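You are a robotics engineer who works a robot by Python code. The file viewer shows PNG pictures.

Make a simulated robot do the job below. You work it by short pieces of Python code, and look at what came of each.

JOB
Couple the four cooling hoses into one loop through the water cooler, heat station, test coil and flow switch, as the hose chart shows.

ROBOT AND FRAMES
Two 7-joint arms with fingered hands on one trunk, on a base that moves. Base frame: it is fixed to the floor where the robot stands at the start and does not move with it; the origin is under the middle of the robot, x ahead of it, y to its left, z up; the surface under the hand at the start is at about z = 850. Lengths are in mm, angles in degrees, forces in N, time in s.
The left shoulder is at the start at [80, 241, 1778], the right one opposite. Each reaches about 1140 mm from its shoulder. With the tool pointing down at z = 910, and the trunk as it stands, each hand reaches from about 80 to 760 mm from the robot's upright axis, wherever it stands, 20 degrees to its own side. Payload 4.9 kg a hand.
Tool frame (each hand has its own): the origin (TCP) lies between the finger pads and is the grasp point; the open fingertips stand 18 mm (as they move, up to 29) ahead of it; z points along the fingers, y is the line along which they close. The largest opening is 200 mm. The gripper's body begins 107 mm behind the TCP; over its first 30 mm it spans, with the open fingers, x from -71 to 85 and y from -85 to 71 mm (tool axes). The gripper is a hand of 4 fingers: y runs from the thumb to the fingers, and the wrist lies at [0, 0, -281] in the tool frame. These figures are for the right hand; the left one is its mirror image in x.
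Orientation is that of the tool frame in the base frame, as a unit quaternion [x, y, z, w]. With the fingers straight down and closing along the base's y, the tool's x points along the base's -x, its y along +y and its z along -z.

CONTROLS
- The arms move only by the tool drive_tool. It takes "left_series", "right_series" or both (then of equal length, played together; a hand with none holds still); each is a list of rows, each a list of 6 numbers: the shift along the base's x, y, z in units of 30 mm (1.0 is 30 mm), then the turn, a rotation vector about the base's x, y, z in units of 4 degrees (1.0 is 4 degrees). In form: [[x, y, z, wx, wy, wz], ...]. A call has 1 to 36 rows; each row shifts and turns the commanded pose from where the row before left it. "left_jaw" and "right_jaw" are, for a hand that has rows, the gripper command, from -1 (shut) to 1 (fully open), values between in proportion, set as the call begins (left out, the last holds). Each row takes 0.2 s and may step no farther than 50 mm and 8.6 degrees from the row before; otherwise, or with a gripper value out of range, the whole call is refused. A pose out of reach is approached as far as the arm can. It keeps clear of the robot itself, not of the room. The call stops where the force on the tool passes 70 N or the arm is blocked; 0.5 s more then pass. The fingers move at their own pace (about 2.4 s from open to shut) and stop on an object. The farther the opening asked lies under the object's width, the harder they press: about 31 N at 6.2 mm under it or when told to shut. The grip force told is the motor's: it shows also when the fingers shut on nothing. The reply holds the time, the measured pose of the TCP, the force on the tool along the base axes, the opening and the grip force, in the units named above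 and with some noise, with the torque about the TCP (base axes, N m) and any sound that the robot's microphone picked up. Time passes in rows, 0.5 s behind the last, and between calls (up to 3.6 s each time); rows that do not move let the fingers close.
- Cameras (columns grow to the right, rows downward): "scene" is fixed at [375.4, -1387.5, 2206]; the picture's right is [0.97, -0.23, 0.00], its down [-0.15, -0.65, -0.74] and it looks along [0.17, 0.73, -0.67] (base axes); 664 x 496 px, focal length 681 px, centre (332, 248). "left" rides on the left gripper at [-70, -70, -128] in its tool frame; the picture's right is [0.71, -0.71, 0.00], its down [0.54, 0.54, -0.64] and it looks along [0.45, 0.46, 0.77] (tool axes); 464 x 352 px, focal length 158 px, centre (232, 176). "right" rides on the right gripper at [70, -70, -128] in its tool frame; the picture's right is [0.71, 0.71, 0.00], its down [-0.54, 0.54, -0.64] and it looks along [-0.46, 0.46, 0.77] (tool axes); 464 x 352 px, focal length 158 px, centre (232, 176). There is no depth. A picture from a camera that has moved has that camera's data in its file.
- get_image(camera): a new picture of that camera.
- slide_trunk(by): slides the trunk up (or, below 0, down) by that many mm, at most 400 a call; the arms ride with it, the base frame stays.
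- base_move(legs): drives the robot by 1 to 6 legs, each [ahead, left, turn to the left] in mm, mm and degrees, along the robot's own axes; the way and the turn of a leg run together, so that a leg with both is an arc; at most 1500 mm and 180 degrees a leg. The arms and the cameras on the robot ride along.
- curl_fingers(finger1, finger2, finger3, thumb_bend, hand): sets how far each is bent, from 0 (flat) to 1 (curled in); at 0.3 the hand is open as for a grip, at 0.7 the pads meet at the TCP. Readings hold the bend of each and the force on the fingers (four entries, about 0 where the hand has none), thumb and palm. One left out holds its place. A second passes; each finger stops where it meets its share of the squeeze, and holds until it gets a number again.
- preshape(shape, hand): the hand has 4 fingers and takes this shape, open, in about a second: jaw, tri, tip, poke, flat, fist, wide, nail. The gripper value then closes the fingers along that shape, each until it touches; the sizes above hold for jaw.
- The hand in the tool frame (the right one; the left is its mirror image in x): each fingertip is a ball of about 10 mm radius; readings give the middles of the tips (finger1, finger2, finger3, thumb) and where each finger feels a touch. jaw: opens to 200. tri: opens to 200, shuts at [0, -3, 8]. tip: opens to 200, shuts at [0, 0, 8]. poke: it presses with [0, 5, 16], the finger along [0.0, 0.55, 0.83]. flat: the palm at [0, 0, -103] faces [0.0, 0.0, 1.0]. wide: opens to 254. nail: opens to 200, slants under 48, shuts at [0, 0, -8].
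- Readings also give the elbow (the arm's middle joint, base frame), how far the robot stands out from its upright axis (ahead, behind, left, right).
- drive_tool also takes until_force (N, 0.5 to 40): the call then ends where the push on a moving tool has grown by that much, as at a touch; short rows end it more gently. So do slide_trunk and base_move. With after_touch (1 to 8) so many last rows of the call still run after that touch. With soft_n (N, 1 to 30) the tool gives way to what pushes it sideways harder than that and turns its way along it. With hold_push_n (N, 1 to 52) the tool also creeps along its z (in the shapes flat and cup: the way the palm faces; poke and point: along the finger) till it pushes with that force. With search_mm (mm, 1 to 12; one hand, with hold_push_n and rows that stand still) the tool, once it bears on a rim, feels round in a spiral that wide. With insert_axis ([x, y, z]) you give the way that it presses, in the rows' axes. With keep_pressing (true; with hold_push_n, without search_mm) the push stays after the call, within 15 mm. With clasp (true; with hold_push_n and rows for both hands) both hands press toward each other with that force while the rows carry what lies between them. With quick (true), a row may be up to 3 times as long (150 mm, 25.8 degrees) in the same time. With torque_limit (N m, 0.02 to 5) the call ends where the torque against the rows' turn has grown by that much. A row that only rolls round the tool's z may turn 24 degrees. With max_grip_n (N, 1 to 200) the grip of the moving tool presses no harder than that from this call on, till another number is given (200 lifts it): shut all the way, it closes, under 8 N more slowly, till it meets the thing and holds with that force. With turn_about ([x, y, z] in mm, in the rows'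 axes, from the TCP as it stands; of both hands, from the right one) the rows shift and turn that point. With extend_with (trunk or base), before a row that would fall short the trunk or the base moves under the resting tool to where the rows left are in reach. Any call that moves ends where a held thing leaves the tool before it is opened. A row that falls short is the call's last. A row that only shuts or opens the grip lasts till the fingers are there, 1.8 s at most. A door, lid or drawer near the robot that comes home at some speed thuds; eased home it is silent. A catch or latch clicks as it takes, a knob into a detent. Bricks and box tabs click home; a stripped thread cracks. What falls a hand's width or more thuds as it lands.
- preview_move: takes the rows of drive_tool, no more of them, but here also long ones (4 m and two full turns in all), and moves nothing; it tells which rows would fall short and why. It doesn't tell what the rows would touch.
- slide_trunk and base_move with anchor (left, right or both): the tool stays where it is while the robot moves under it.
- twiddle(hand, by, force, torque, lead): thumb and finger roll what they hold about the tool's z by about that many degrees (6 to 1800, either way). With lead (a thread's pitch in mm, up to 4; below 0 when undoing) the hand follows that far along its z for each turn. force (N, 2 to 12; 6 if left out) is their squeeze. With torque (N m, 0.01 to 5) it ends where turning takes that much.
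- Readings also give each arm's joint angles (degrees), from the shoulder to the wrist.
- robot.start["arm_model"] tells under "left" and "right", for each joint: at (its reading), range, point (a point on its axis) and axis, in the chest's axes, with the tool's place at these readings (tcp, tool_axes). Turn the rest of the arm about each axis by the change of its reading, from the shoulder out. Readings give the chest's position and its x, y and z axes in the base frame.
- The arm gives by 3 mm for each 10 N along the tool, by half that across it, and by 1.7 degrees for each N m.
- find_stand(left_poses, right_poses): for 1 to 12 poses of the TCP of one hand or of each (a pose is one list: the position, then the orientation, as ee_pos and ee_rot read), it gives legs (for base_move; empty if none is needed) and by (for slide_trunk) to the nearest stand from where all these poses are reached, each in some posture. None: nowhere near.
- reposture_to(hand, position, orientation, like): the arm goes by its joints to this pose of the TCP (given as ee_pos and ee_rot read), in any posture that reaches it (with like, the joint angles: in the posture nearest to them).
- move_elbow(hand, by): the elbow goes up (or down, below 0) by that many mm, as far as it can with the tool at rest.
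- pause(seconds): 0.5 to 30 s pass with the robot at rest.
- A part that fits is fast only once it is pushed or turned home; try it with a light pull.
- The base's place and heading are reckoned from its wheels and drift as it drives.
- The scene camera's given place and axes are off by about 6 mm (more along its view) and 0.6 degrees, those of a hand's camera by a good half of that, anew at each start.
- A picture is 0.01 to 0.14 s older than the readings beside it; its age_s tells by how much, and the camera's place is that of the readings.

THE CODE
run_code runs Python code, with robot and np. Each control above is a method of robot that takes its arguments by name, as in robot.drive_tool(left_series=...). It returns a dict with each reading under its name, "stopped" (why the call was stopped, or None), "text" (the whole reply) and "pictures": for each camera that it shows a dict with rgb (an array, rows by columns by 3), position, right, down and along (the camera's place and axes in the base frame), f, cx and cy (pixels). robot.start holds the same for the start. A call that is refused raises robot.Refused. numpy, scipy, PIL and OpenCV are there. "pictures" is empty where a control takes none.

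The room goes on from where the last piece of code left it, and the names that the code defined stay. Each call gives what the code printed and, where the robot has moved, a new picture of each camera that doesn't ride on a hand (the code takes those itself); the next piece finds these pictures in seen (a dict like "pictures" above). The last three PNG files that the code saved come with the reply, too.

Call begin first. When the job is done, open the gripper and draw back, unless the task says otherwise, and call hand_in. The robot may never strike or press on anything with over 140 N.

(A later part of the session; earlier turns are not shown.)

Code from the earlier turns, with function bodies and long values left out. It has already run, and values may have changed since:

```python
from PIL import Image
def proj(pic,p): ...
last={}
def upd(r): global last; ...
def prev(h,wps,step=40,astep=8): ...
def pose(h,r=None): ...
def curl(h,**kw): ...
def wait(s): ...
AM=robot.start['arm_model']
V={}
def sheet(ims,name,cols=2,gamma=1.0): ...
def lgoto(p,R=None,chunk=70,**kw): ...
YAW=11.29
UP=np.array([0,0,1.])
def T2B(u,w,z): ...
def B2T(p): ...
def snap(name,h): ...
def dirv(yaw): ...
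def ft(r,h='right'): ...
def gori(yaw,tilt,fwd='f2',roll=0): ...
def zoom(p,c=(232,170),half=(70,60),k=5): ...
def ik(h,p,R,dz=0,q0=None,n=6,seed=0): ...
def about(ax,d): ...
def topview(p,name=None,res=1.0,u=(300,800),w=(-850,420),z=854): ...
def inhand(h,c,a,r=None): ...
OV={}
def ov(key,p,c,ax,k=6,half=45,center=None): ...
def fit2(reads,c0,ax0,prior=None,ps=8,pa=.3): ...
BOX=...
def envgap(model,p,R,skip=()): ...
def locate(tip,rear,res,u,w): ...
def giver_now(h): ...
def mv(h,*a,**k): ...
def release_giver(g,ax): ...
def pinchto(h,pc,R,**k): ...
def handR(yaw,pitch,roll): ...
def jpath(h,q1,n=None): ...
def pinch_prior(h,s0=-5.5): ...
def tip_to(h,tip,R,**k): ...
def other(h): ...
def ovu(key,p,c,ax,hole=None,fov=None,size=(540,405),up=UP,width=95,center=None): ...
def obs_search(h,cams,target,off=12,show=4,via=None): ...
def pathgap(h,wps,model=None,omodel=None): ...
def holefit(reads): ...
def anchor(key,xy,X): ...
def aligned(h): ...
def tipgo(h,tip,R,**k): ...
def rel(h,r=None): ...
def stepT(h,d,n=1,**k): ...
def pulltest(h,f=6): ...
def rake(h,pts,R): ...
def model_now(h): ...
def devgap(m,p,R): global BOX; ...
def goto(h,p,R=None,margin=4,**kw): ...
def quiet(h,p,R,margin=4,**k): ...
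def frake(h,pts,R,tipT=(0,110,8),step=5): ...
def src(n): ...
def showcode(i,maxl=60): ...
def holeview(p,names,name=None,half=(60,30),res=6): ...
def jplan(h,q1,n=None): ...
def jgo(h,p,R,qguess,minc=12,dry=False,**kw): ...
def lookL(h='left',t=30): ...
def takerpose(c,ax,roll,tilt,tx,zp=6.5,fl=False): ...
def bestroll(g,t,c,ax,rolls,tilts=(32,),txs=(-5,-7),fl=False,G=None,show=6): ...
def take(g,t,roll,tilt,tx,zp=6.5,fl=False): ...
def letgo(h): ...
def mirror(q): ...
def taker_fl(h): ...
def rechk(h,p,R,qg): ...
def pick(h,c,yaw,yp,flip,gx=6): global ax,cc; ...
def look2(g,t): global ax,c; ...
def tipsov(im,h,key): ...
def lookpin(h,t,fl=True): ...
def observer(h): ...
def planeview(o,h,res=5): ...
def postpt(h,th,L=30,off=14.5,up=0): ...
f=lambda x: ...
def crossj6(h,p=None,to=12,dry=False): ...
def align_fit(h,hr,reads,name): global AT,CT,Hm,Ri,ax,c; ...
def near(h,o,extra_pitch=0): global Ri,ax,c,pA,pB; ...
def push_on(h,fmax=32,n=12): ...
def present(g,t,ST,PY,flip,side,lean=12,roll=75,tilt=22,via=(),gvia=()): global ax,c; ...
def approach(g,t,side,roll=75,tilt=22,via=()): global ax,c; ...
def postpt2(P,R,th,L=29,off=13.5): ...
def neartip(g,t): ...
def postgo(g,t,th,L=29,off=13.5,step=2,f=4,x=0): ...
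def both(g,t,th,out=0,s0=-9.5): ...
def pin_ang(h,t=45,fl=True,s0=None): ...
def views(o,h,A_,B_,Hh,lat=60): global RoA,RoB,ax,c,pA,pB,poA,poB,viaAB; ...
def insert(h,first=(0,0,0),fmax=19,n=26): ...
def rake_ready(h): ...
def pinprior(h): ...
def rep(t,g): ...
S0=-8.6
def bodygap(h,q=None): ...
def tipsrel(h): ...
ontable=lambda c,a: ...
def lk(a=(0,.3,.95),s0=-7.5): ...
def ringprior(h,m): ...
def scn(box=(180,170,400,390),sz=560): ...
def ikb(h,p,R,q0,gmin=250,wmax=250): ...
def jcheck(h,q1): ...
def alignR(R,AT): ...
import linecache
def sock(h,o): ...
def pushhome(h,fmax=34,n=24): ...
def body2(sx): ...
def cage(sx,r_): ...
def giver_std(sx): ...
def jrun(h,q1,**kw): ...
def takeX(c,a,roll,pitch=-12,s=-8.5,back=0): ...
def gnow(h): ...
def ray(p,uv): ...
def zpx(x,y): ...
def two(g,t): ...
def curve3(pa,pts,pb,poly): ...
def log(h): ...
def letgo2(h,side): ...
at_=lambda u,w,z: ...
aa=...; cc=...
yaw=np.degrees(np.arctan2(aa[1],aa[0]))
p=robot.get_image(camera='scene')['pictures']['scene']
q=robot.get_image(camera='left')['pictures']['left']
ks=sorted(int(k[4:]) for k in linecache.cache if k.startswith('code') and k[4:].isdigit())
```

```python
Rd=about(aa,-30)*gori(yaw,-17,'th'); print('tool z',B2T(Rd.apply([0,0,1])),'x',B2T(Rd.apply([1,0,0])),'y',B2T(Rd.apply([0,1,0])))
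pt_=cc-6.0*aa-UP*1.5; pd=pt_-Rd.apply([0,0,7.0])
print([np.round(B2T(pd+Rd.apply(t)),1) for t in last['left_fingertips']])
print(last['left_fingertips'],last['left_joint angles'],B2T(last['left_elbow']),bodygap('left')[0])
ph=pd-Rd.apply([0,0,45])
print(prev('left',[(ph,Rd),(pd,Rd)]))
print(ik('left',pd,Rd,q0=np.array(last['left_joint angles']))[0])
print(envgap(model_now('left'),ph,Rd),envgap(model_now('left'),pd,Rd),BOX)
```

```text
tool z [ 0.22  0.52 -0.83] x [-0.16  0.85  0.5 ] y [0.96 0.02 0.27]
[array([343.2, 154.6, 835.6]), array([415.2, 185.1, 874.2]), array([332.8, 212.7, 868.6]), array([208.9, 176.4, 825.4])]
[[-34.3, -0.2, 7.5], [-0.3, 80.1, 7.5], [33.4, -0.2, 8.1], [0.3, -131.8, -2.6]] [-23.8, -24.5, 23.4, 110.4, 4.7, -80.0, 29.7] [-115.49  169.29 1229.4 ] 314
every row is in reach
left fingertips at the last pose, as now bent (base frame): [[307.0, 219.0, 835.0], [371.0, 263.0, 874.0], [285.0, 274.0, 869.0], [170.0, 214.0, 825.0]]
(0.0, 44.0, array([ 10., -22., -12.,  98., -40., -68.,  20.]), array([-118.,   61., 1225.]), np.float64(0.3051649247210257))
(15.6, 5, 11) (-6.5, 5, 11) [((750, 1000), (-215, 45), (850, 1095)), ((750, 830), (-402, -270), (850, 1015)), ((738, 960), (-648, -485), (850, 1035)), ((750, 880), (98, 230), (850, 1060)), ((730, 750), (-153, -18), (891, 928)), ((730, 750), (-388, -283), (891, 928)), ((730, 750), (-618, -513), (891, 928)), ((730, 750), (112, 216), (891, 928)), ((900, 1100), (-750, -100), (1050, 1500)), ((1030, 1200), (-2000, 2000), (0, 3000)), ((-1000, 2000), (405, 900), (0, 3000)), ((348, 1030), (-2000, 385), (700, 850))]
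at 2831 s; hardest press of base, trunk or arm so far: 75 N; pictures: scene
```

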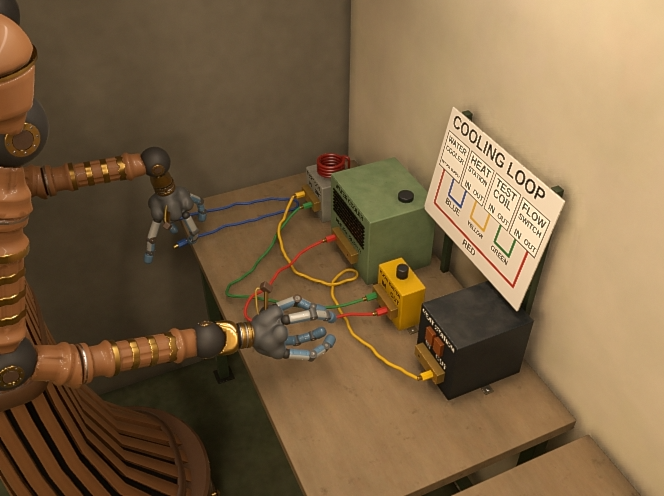

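```python
r=lgoto(ph,Rd,step=8,fine=True); print(r['left_joint angles'],B2T(r['left_elbow']),bodygap('left')[0])
curl('left',finger1=0.62,finger3=0.62); wait(.5); V['t0']=snap('t','left')
r=quiet('left',pd-Rd.apply([0,0,18]),Rd,step=3,until_force=3); print(r['stopped'])
if not r['stopped']:
    r=quiet('left',pd,Rd,step=1.5,until_force=3); print(r['stopped'])
wait(.5); ft(last,'left'); P,R=pose('left'); print(R.inv().apply(pt_-P))
sheet([ov('T0',V['t0'],cc,aa,k=8,half=34),tipsov(ov('T',snap('t','left'),cc,aa),'left','T'),zoom(V['t'],(232,150),(135,101),2)],'a.png',2,0.8)
```

```text
[-35.7, -24.4, 11.0, 105.5, -29.9, -84.6, 36.3] [-101.52  189.75 1231.6 ] 284
None
None
  bend [0.62, 0.42, 0.62, 0.31] tips [[-29.9, 0.6, 7.9], [-0.3, 80.1, 7.5], [30.6, 0.7, 7.7], [0.3, -131.8, -2.6]] F [0.1, 0.1, 0.0, 0.1, 0.1, 0.1] ft [0.6, 0.2, -0.4] z 858.2
[1.25 0.36 7.14]
at 2843 s; hardest press of base, trunk or arm so far: 75 N; pictures: scene, a.png
```

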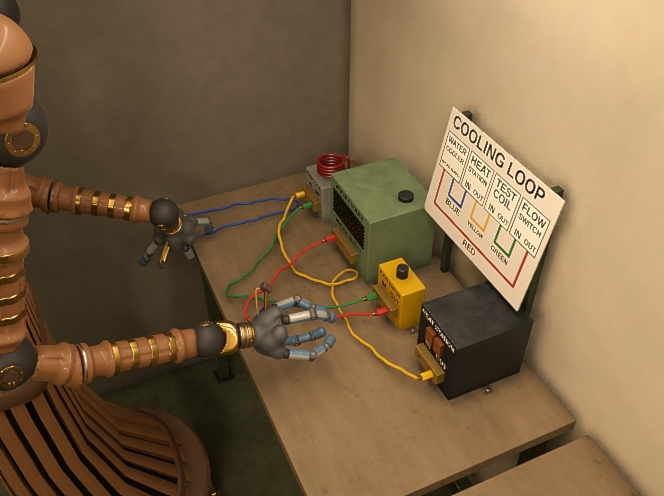

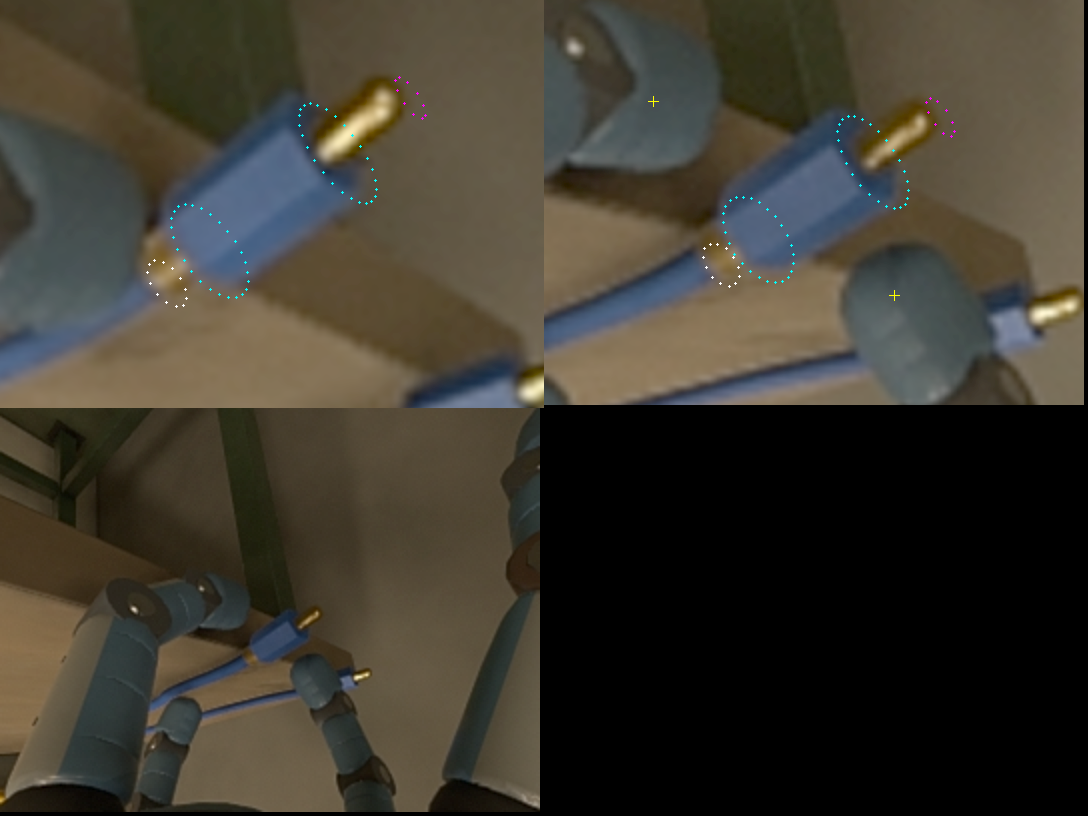

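```python
def synth(key,c,a,ss=(28,14,-24.5)):
    p,u0,v0,k=OV[key]; return [(s,*((proj(p,c+a*s)-[u0,v0])*k)) for s in ss]
c3,a3=fit2({'T1':synth('T1',cc,aa),'T2':synth('T2',cc,aa),'T0':[(28,394,89),(14,323,149),(None,158,268)],'T':[(28,383,113),(14,321,161),(None,168,262)]},cc,aa,ps=15,pa=.4)
print(B2T(c3),B2T(a3),B2T(c3-cc)); P,R=pose('left'); print(R.inv().apply(c3-6*a3-P),R.inv().apply(a3))
sheet([ov('T0',V['t0'],c3,a3,k=8,half=34),tipsov(ov('T',V['t'],c3,a3),'left','T'),ov('T1',V['t1'],c3,a3,k=8,half=34),ov('T2',V['t2'],c3,a3,k=8,half=34)],'a.png',2,0.8)
```

```text
fit [290.94 244.89 851.96] [-0.95 -0.3  -0.13] res [ 0.2 -0.9  0.4 -0.6  0.6  0.1 -2.1 -1.1 -2.  -0.9 -1.9 -0.5  2.4  0.7  1.   1.2  2.8  0.6  1.2 -1.4  1.  -0.6  0.1  0.  -0.1 -0.   0. ]
[333.25 183.2  851.96] [-0.99 -0.11 -0.13] [ 1.23  0.18 -1.74]
[1.1  1.47 7.75] [-0.   -0.99 -0.16]
at 2843 s; hardest press of base, trunk or arm so far: 75 N; pictures: a.png
```

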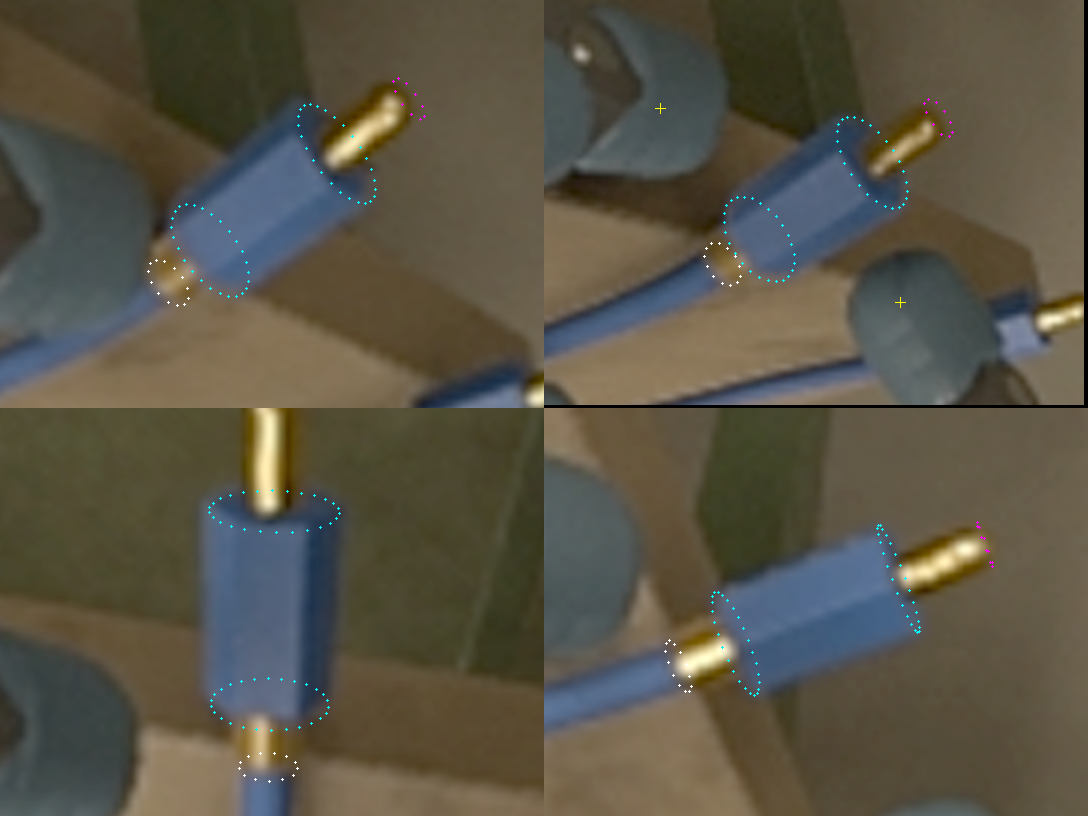

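```python
cc,aa=c3,a3
r=quiet('left',P+R.apply([0.6,0.9,1.5]),R,step=1,until_force=3); wait(.5); P,R=pose('left'); print(r['stopped'],R.inv().apply(cc-6*aa-P))
curl('left',finger1=0.655,finger3=0.655); r=curl('left',finger1=0.76,finger3=0.76); r=wait(1); ft(r,'left'); print(r.get('left_touch'))
sheet([tipsov(ov('T',snap('t','left'),cc,aa),'left','T'),zoom(V['t'],(232,150),(135,101),2)],'a.png',2,0.8)
```

```text
None [0.01 1.2  5.3 ]
  bend [0.69, 0.42, 0.67, 0.31] tips [[-14.1, -0.4, 7.6], [-0.3, 80.1, 7.5], [17.1, -0.6, 8.7], [0.3, -131.8, -2.6]] F [7.4, 0.1, 7.3, 0.0, 0.1, 0.0] ft [-0.9, -0.7, 1.0] z 856.8
[[-7.0, 0.3, 7.8], None, [9.1, 0.0, 6.4], None]
at 2848 s; hardest press of base, trunk or arm so far: 75 N; pictures: scene, a.png
```

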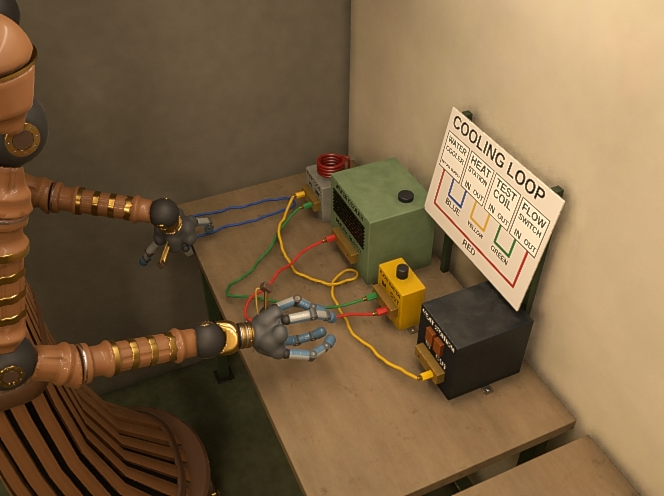

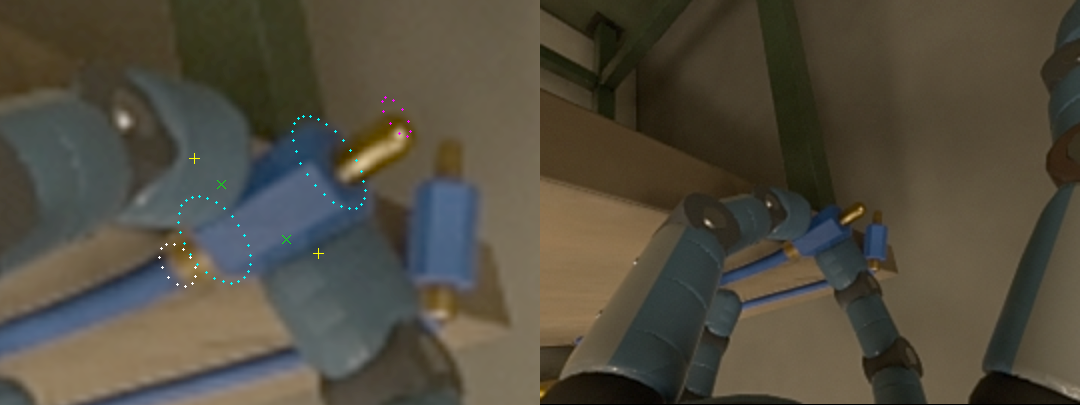

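```python
P,R=pose('left'); r=quiet('left',P+UP*25,R,step=3); r=wait(1); ft(r,'left'); print(r.get('left_touch'))
sheet([tipsov(ov('T',snap('t','left'),cc+pose('left')[0]-P,aa),'left','T'),zoom(V['t'],(232,150),(135,101),2)],'a.png',2,0.8)
```

```text
bend [0.69, 0.42, 0.67, 0.31] tips [[-14.1, -0.4, 7.6], [-0.3, 80.1, 7.5], [17.5, 0.2, 8.3], [0.3, -131.8, -2.6]] F [7.2, 0.0, 7.1, 0.1, 0.0, 0.0] ft [0.6, 0.5, -0.3] z 883.3
[[-6.8, -0.2, 7.7], None, [9.8, -0.1, 6.4], None]
at 2851 s; hardest press of base, trunk or arm so far: 75 N; pictures: scene, a.png
```

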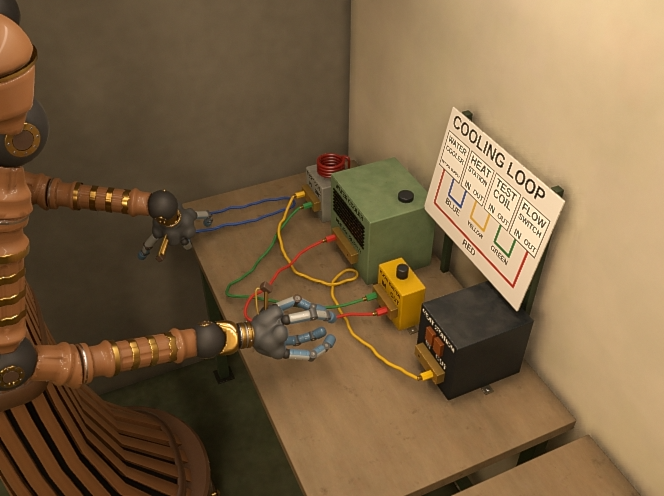

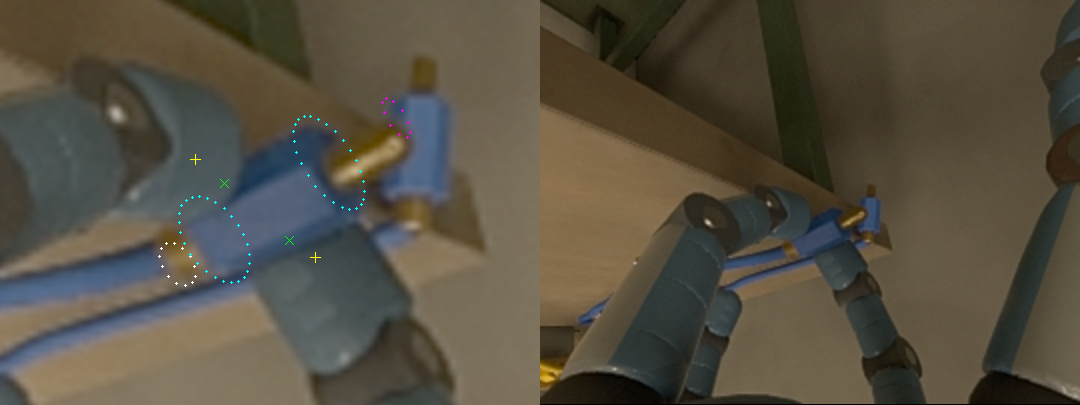

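```python
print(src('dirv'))
r=goto('right',T2B(470,-560,1060),pose('right')[1]); print(r['stopped'],r['right_joint angles'],bodygap('right')[0])
def PR(psi,roll,tilt): return about(dirv(YAW+psi),roll)*gori(YAW+psi,tilt,'th')
print((PR(yaw-YAW,-30,-17)*pose('left')[1].inv()).magnitude()*57.3)
def chk(h='left'):
    print(np.round(B2T(pose(h)[0])),last[h+'_finger forces'][:4],last.get(h+'_touch'),'F',np.round(B2T(last[h+'_ft_force']),1),last[h+'_joint angles'],bodygap(h)[0])
    return min(last[h+'_finger forces'][0],last[h+'_finger forces'][2])>4
ims=[]
for pt,ps,ro,ti in (((355,160,915),192,-25,-10),((385,100,955),205,-10,-3),((400,20,980),218,10,0)):
    r=pinchto('left',T2B(*pt),PR(ps,ro,ti),step=8); wait(.5)
    ims.append(zoom(snap('t','left'),(232,160),(135,101),2))
    if r['stopped'] or not chk(): break
sheet(ims,'a.png',2,0.8)
```

```text
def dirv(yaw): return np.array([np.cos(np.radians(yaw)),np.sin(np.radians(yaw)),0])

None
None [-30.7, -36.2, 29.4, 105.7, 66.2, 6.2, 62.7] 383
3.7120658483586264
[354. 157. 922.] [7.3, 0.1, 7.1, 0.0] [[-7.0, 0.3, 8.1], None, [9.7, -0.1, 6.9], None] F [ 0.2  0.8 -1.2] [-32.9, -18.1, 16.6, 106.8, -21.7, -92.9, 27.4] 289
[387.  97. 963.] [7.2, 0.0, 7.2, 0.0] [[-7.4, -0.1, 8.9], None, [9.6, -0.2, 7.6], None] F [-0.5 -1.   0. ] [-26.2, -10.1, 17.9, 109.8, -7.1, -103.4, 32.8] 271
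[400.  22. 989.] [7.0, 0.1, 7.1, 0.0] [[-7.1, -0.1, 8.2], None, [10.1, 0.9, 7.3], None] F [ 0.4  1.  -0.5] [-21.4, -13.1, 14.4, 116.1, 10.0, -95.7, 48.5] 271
at 2863 s; hardest press of base, trunk or arm so far: 75 N; pictures: scene, a.png
```

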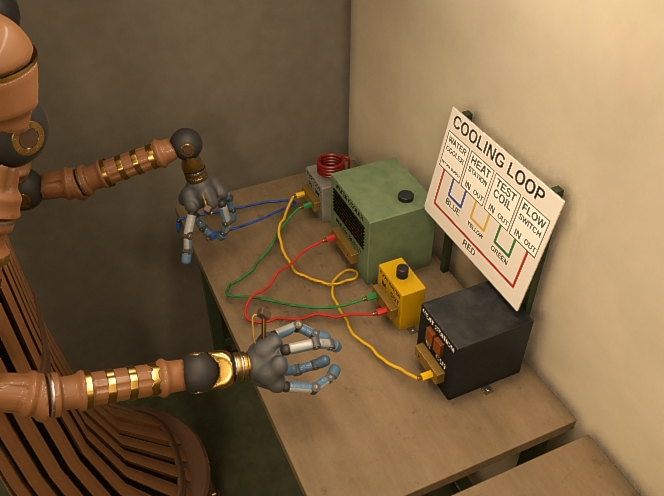

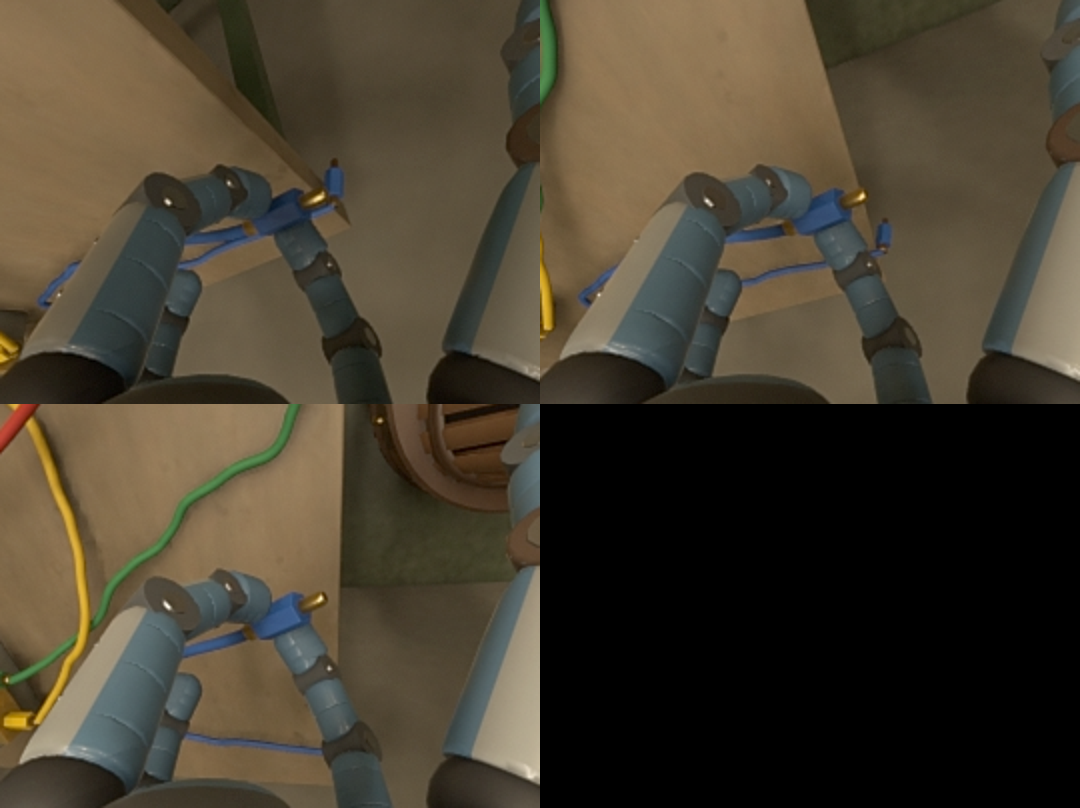

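```python
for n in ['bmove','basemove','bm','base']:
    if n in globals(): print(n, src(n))
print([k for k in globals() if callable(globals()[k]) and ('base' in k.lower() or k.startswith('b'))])
print({k:v for k,v in last.items() if 'base' in k})
```

```text
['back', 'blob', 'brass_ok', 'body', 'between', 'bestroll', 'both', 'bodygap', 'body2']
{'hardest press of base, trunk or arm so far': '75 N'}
at 2863 s; hardest press of base, trunk or arm so far: 75 N; pictures: none, as the robot has not moved
```

```python
n=0
for i in reversed(ks):
    for l in linecache.getlines('code%d'%i):
        if 'base_move' in l: print(i,l.strip()[:260]); n+=1
    if n>5: break
print(last.keys()); print(last['chest position'],last['chest axes'],B2T(last['chest position']))
```

```text
337 r=upd(robot.base_move(legs=[[-30,300,0]])); print(r['stopped'],B2T(r['chest position']),r['robot x, y, heading'],B2T(r['left_elbow']))
330 r=upd(robot.base_move(legs=[[100,-60,0]])); print(r['stopped'],B2T(r['chest position']),B2T(r['right_ee_pos']),B2T(r['right_ft_force'])); ft(r,'right')
321 r=upd(robot.base_move(legs=[[-45,45,0]])); print(r['stopped'],B2T(r['chest position']))
317 r=upd(robot.base_move(legs=[[-70,0,0]],anchor='both')); print(r['stopped'],B2T(r['chest position']),extra(r))
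309 r=upd(robot.base_move(legs=[[0,-300,0]])); print(r['stopped'],B2T(r['chest position']),r['robot x, y, heading'])
293 r=upd(robot.base_move(legs=[[0,50,0]])); print(r['stopped'],B2T(r['chest position']))
dict_keys(['stopped', 'text', 't', 'left_ee_pos', 'left_ee_rot', 'left_ft_force', 'left_mean force', 'left_ft_torque', 'left_gripper_width', 'left_finger_force', 'left_shape', 'left_bend', 'left_finger forces', 'left_fingertips', 'left_touch', 'left_joint angles', 'left_elbow', 'right_ee_pos', 'right_ee_rot', 'right_ft_force', 'right_mean force', 'right_ft_torque', 'right_gripper_width', 'right_finger_force', 'right_shape', 'right_bend', 'right_finger forces', 'right_fingertips', 'right_joint angles', 'right_elbow', 'trunk travel left (down, up)', 'robot x, y, heading', 'stands out', 'chest position', 'chest axes', 'hardest press of base, trunk or arm so far', 'stops so far', 'pictures'])
[-38.1, -160.3, 1654.5] [[0.9847, 0.1745, -0.0013], [-0.1745, 0.9847, 0.0007], [0.0014, -0.0004, 1.0]] [ -68.75 -149.74 1654.5 ]
at 2863 s; hardest press of base, trunk or arm so far: 75 N; pictures: none, as the robot has not moved
```

```python
r=upd(robot.base_move(legs=[[0,-110,0]])); print(r['stopped'],B2T(r['chest position'])); chk()
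ims=[zoom(snap('t','left'),(232,160),(135,101),2)]
wps=(((425,-140,1000),235,35,0),((460,-210,1005),248,60,3),((490,-270,1005),258,85,5))
print(prev('left',[(T2B(*pt)-PR(ps,ro,ti).apply([0,0,8]),PR(ps,ro,ti)) for pt,ps,ro,ti in wps]))
q=np.array(last['left_joint angles'])
for pt,ps,ro,ti in wps:
    o=ik('left',T2B(*pt),PR(ps,ro,ti),q0=q)[0]; q=o[2]; print(o[:4],bodygap('left',q)[0])
sheet(ims,'a.png',2,0.8)
```

```text
None [ -71.77 -260.9  1654.5 ]
[398. -90. 989.] [6.9, 0.0, 7.3, 0.1] [[-6.6, 0.4, 8.4], None, [8.5, 0.5, 7.5], None] F [-0.5 -0.  -1.1] [-21.4, -13.1, 14.4, 116.1, 9.9, -95.7, 48.5] 271
every row is in reach
left fingertips at the last pose, as now bent (base frame): [[534.0, -167.0, 1019.0], [541.0, -88.0, 1005.0], [532.0, -168.0, 988.0], [509.0, -298.0, 1007.0]]
(0.0, 29.0, array([-22., -23.,  12., 118.,  19., -64.,  65.]), array([-113.,   37., 1228.])) 283
(0.0, 38.0, array([ -5., -26.,  -7., 109.,  22., -26.,  63.]), array([-153.,  -10., 1236.])) 224
(0.0, 48.0, array([-26., -18.,  -6.,  87.,  45.,  23.,  47.]), array([ -84.,   18., 1218.])) 226
at 2865 s; hardest press of base, trunk or arm so far: 75 N; pictures: scene, a.png
```

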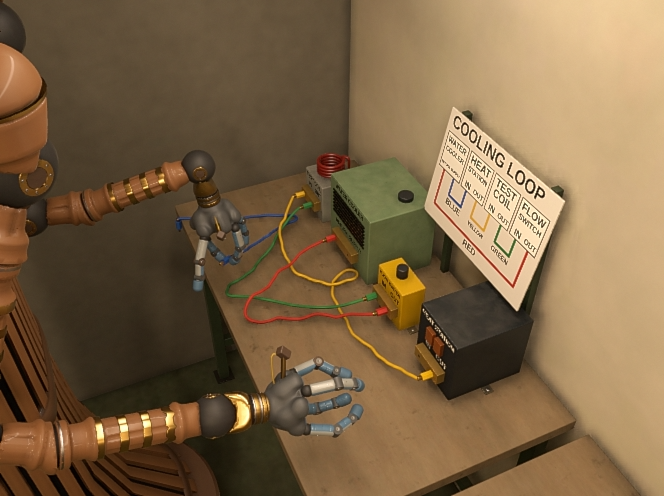

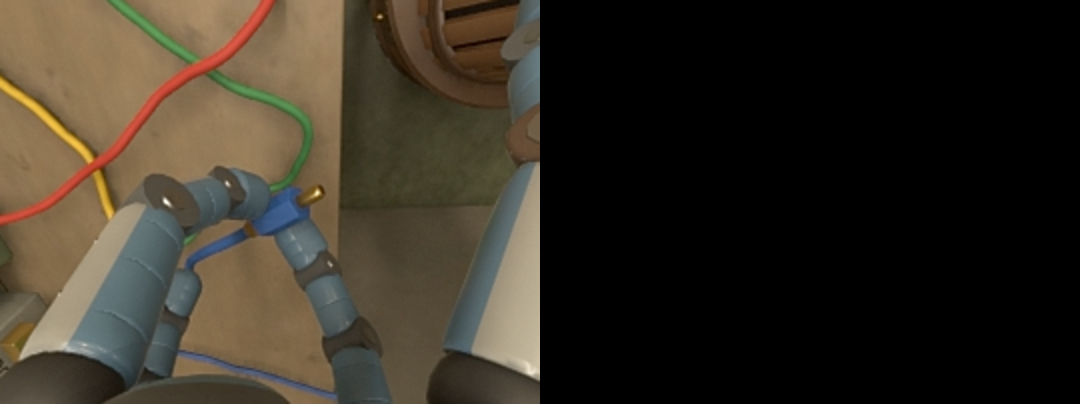

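```python
ims=[]
for pt,ps,ro,ti in (((425,-130,1000),232,35,0),((460,-180,1005),244,60,3),((490,-230,1010),254,85,8)):
    r=pinchto('left',T2B(*pt),PR(ps,ro,ti),step=8); wait(.5)
    ims.append(zoom(snap('t','left'),(232,160),(135,101),2))
    if r['stopped'] or not chk() or bodygap('left')[0]<205: break
sheet(ims,'a.png',2,0.8)
```

```text
[ 421. -128. 1007.] [7.3, 0.0, 7.3, 0.0] [[-7.4, 0.6, 7.4], None, [9.5, 0.7, 8.2], None] F [-0.8 -0.1 -0.3] [-15.7, -23.1, 10.2, 119.8, 22.3, -66.8, 57.5] 274
[ 453. -176. 1007.] [7.1, 0.0, 7.6, 0.0] [[-7.2, 1.9, 6.7], None, [9.8, 1.0, 7.3], None] F [1.3 1.6 0.2] [-14.9, -28.1, 3.7, 110.9, 34.2, -27.7, 53.7] 262
[ 483. -227. 1011.] [7.1, 0.1, 7.7, 0.0] [[-6.9, 1.2, 7.0], None, [10.5, 0.7, 8.3], None] F [-0.1  1.   0. ] [-51.9, -24.2, 14.2, 91.0, 46.2, 22.6, 54.1] 287
at 2874 s; hardest press of base, trunk or arm so far: 75 N; pictures: scene, a.png
```

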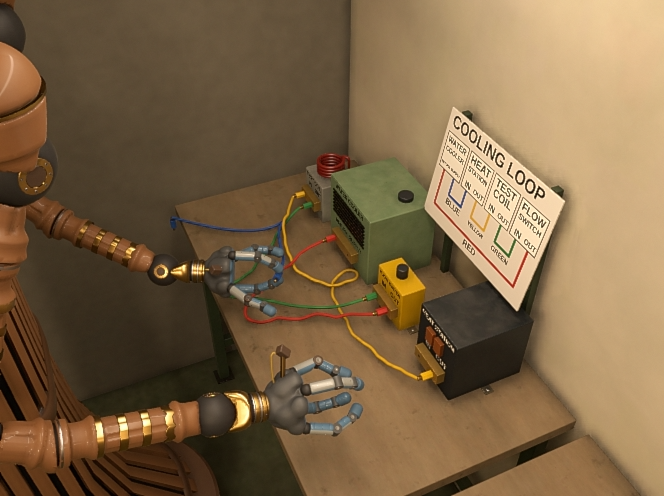

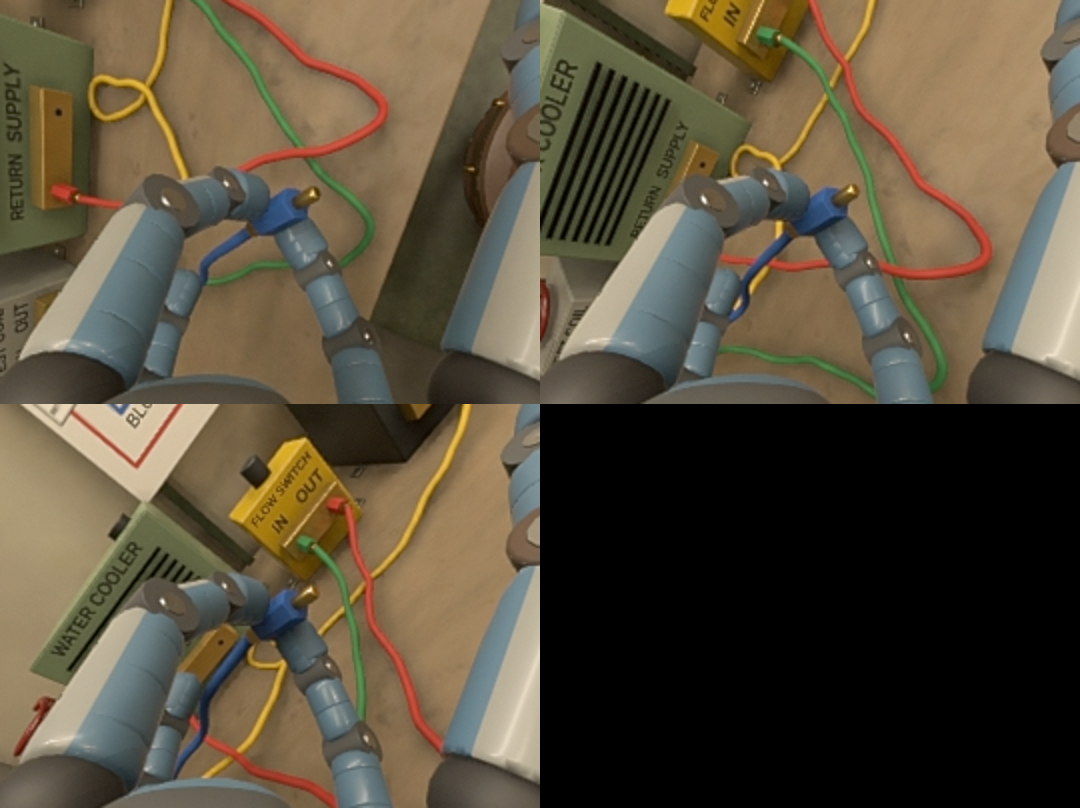

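```python
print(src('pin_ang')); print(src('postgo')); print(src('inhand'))
r=goto('right',T2B(470,-720,1080),pose('right')[1])
ims=[]
for pt,yw in (((500,-270,1010),-45),((510,-310,1010),-65)):
    r=pinchto('left',T2B(*pt),handR(YAW+yw,-5,-90),step=6); wait(.5)
    ims+=lookpin('left',20)
    if r['stopped'] or not chk() or bodygap('left')[0]<205: break
sheet(ims,'a.png',2,0.8)
```

```text
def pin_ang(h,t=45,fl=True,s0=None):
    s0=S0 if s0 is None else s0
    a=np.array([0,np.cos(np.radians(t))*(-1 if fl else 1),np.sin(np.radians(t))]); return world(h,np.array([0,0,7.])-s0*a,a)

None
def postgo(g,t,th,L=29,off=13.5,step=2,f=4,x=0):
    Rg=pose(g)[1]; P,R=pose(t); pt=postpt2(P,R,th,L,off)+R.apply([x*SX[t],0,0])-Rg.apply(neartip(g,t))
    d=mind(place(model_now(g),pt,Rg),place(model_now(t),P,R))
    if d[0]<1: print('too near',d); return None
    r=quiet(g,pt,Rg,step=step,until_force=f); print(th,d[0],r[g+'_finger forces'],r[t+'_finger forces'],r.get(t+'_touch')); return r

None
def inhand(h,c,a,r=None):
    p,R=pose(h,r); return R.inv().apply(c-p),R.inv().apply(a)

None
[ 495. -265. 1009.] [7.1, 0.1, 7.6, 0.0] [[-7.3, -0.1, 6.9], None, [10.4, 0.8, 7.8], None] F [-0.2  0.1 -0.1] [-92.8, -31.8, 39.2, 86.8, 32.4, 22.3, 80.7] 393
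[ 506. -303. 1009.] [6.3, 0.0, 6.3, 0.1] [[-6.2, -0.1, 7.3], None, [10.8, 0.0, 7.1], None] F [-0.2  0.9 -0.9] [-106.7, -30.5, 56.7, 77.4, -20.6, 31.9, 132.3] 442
at 2882 s; hardest press of base, trunk or arm so far: 75 N; pictures: scene, a.png
```

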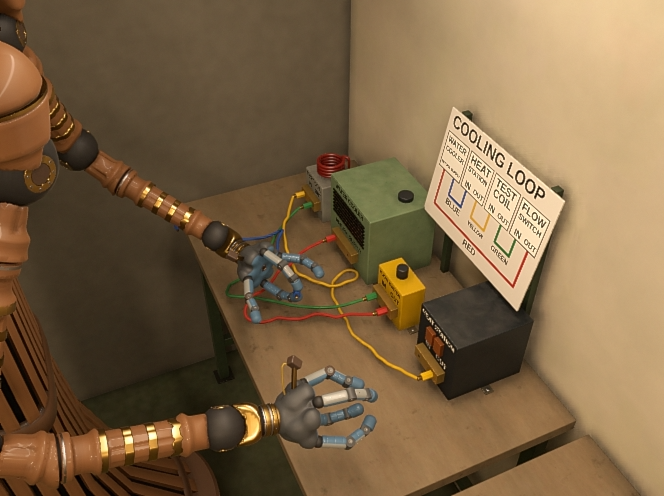

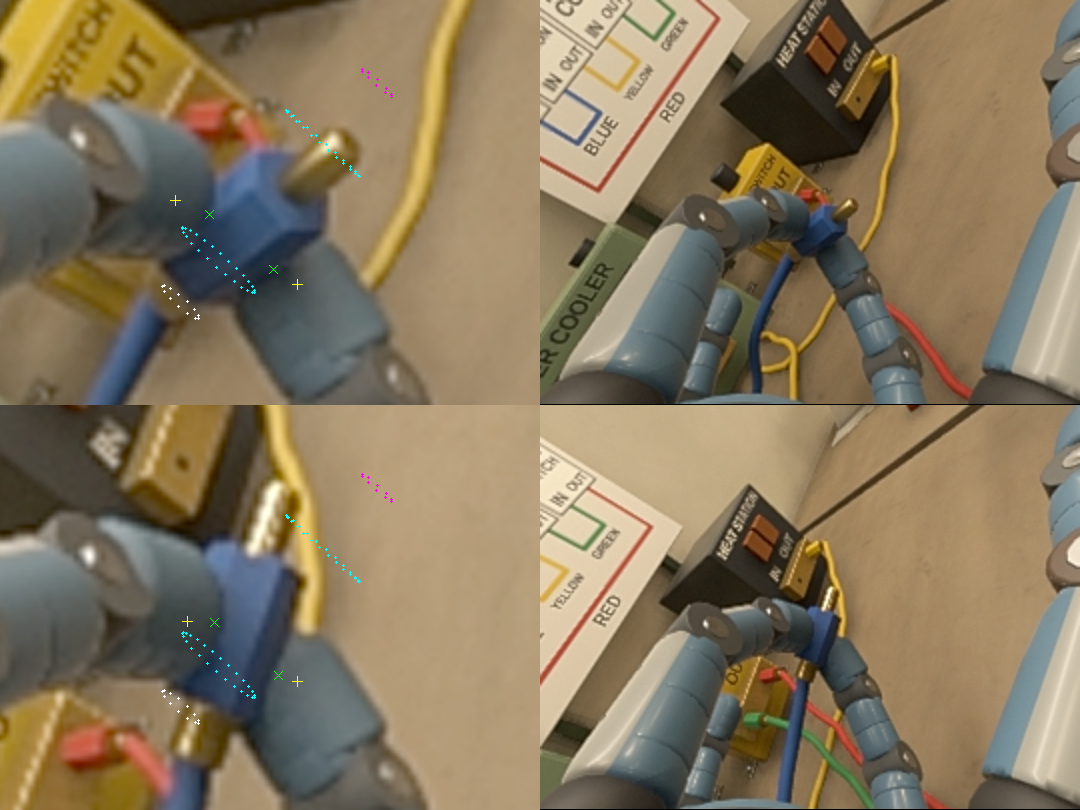

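```python
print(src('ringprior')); print(S0)
c0,a0=pin_ang('left',20,True,0)
P,R=pose('left')
def pr(c,a):
    m=P+R.apply([2.3,0,7.2]); d=m-c; return (d-(d@a)*a)/1.5
c1,a1=fit2({'P':[(28,283,80),(14,262,152),(-14,212,292),(-24.5,193,357)]},c0,a0,prior=pr,ps=15,pa=.6)
CT,AT=inhand('left',c1,a1); print(CT,AT,np.degrees(np.arctan2(AT[2],-AT[1]))); tipsrel('left')
p=robot.get_image(camera='scene')['pictures']['scene']
sheet([tipsov(ov('P',V['b'],c1,a1),'left','P'),zoom(p,(270,260),(90,68),3)],'a.png',2,0.8); topview(p,'t.png',res=1.0,u=(280,900),w=(-650,420))
```

```text
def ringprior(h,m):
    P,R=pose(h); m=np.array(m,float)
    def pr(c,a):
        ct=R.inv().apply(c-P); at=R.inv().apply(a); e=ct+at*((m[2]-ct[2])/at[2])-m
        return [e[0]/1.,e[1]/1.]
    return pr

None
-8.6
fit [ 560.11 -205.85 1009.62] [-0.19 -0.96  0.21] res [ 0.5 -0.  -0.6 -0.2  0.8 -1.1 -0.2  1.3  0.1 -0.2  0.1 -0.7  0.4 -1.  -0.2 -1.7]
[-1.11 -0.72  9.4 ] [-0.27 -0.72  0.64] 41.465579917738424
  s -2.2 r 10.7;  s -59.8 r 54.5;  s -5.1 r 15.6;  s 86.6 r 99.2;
at 2886 s; hardest press of base, trunk or arm so far: 75 N; pictures: a.png, t.png
```

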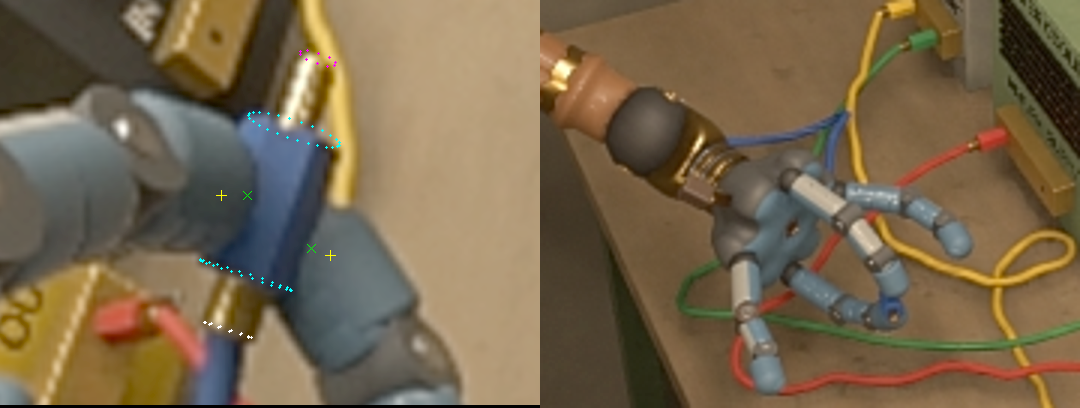

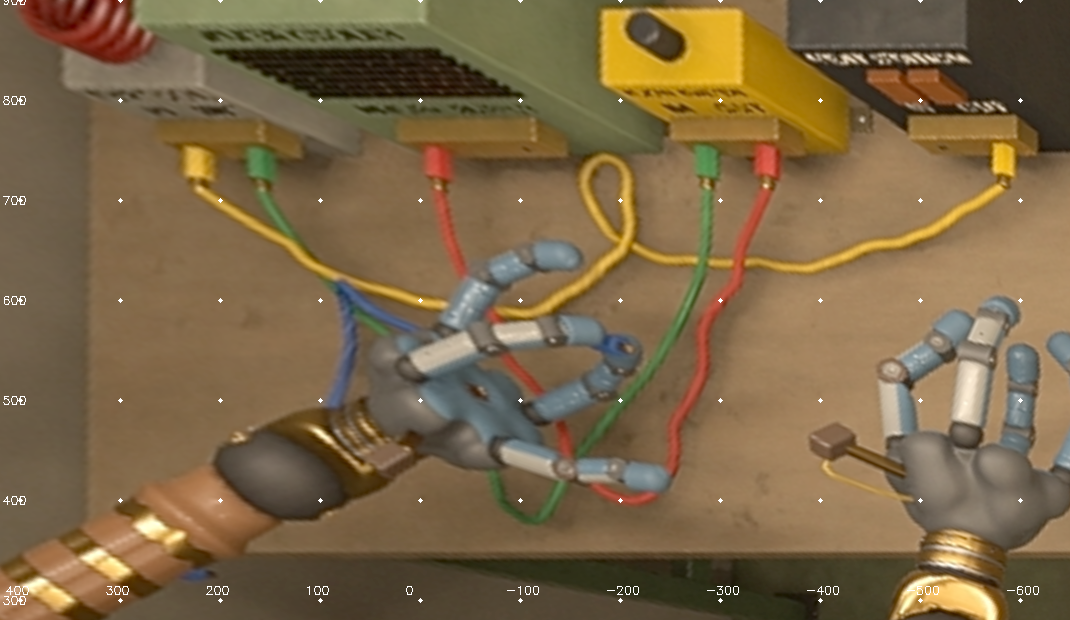

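```python
print(AM['left']['range'])
r=pinchto('left',T2B(555,-300,1000),handR(YAW-65,2,-90),step=5); wait(.5); chk()
ims=lookpin('left',50)
sheet(ims,'a.png',2,0.8)
```

```text
[[-107.0, 107.0], [-66.0, 124.0], [-147.0, 147.0], [2.0, 147.0], [-164.0, 164.0], [-115.0, 115.0], [-172.0, 172.0]]
[ 553. -293. 1001.] [7.6, 0.0, 7.8, 0.0] [[-3.7, 0.9, 6.1], None, [13.1, 0.3, 7.2], None] F [ 0.2 -0.2 -0.2] [-53.6, 6.0, 60.9, 60.7, -84.2, 71.5, 151.5] 251
at 2895 s; hardest press of base, trunk or arm so far: 75 N; pictures: scene, a.png
```

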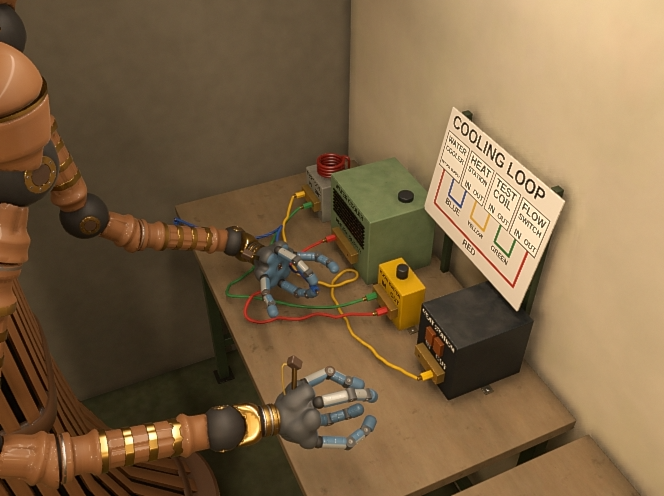

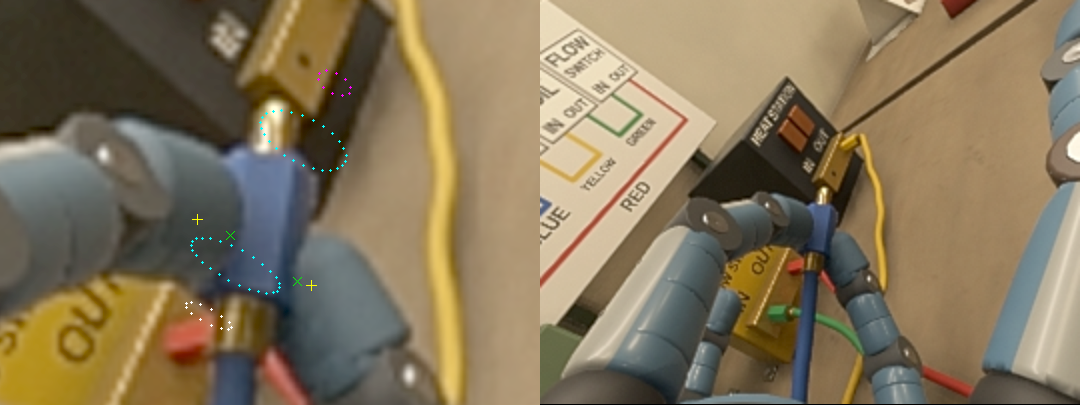

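```python
ims=[]
for b in (0.55,0.62,0.655,0.675):
    r=curl('left',finger2=b,thumb_bend=b); print(b,r['left_bend'],r['left_finger forces'][:4],r['left_fingertips'],r.get('left_touch'))
    if b in (0.62,0.675): ims+=lookpin('left',70)
sheet(ims,'a.png',2,0.8)
```

```text
0.55 [0.71, 0.55, 0.67, 0.55] [7.2, 0.0, 7.5, 0.1] [[-10.7, 2.1, 5.1], [0.6, 48.1, 9.3], [15.9, -0.9, 7.4], [0.1, -55.1, 11.8]] [[-4.0, 0.4, 6.3], None, [12.9, 0.3, 7.7], None]
0.62 [0.71, 0.62, 0.67, 0.62] [7.5, 0.0, 7.8, 0.1] [[-10.7, 2.1, 5.1], [-0.2, 30.9, 8.5], [16.6, -1.0, 7.1], [0.7, -30.1, 7.1]] [[-4.2, 0.9, 7.1], None, [12.4, 0.0, 7.7], None]
0.655 [0.71, 0.65, 0.67, 0.65] [7.5, 0.0, 7.8, 0.1] [[-10.7, 2.1, 5.1], [-0.3, 23.4, 8.0], [16.6, -1.0, 7.1], [-0.2, -21.8, 7.7]] [[-4.3, 0.8, 6.2], None, [12.9, 0.4, 7.8], None]
0.675 [0.71, 0.66, 0.67, 0.67] [7.2, 0.5, 7.3, 0.0] [[-10.7, 2.1, 5.1], [-0.4, 17.4, 8.7], [17.7, 0.0, 8.9], [0.6, -17.1, 8.1]] [[-3.8, 1.7, 6.8], [4.4, 10.2, 6.8], [12.7, 0.5, 8.0], [2.1, -10.9, 11.4]]
at 2903 s; hardest press of base, trunk or arm so far: 75 N; pictures: scene, a.png
```

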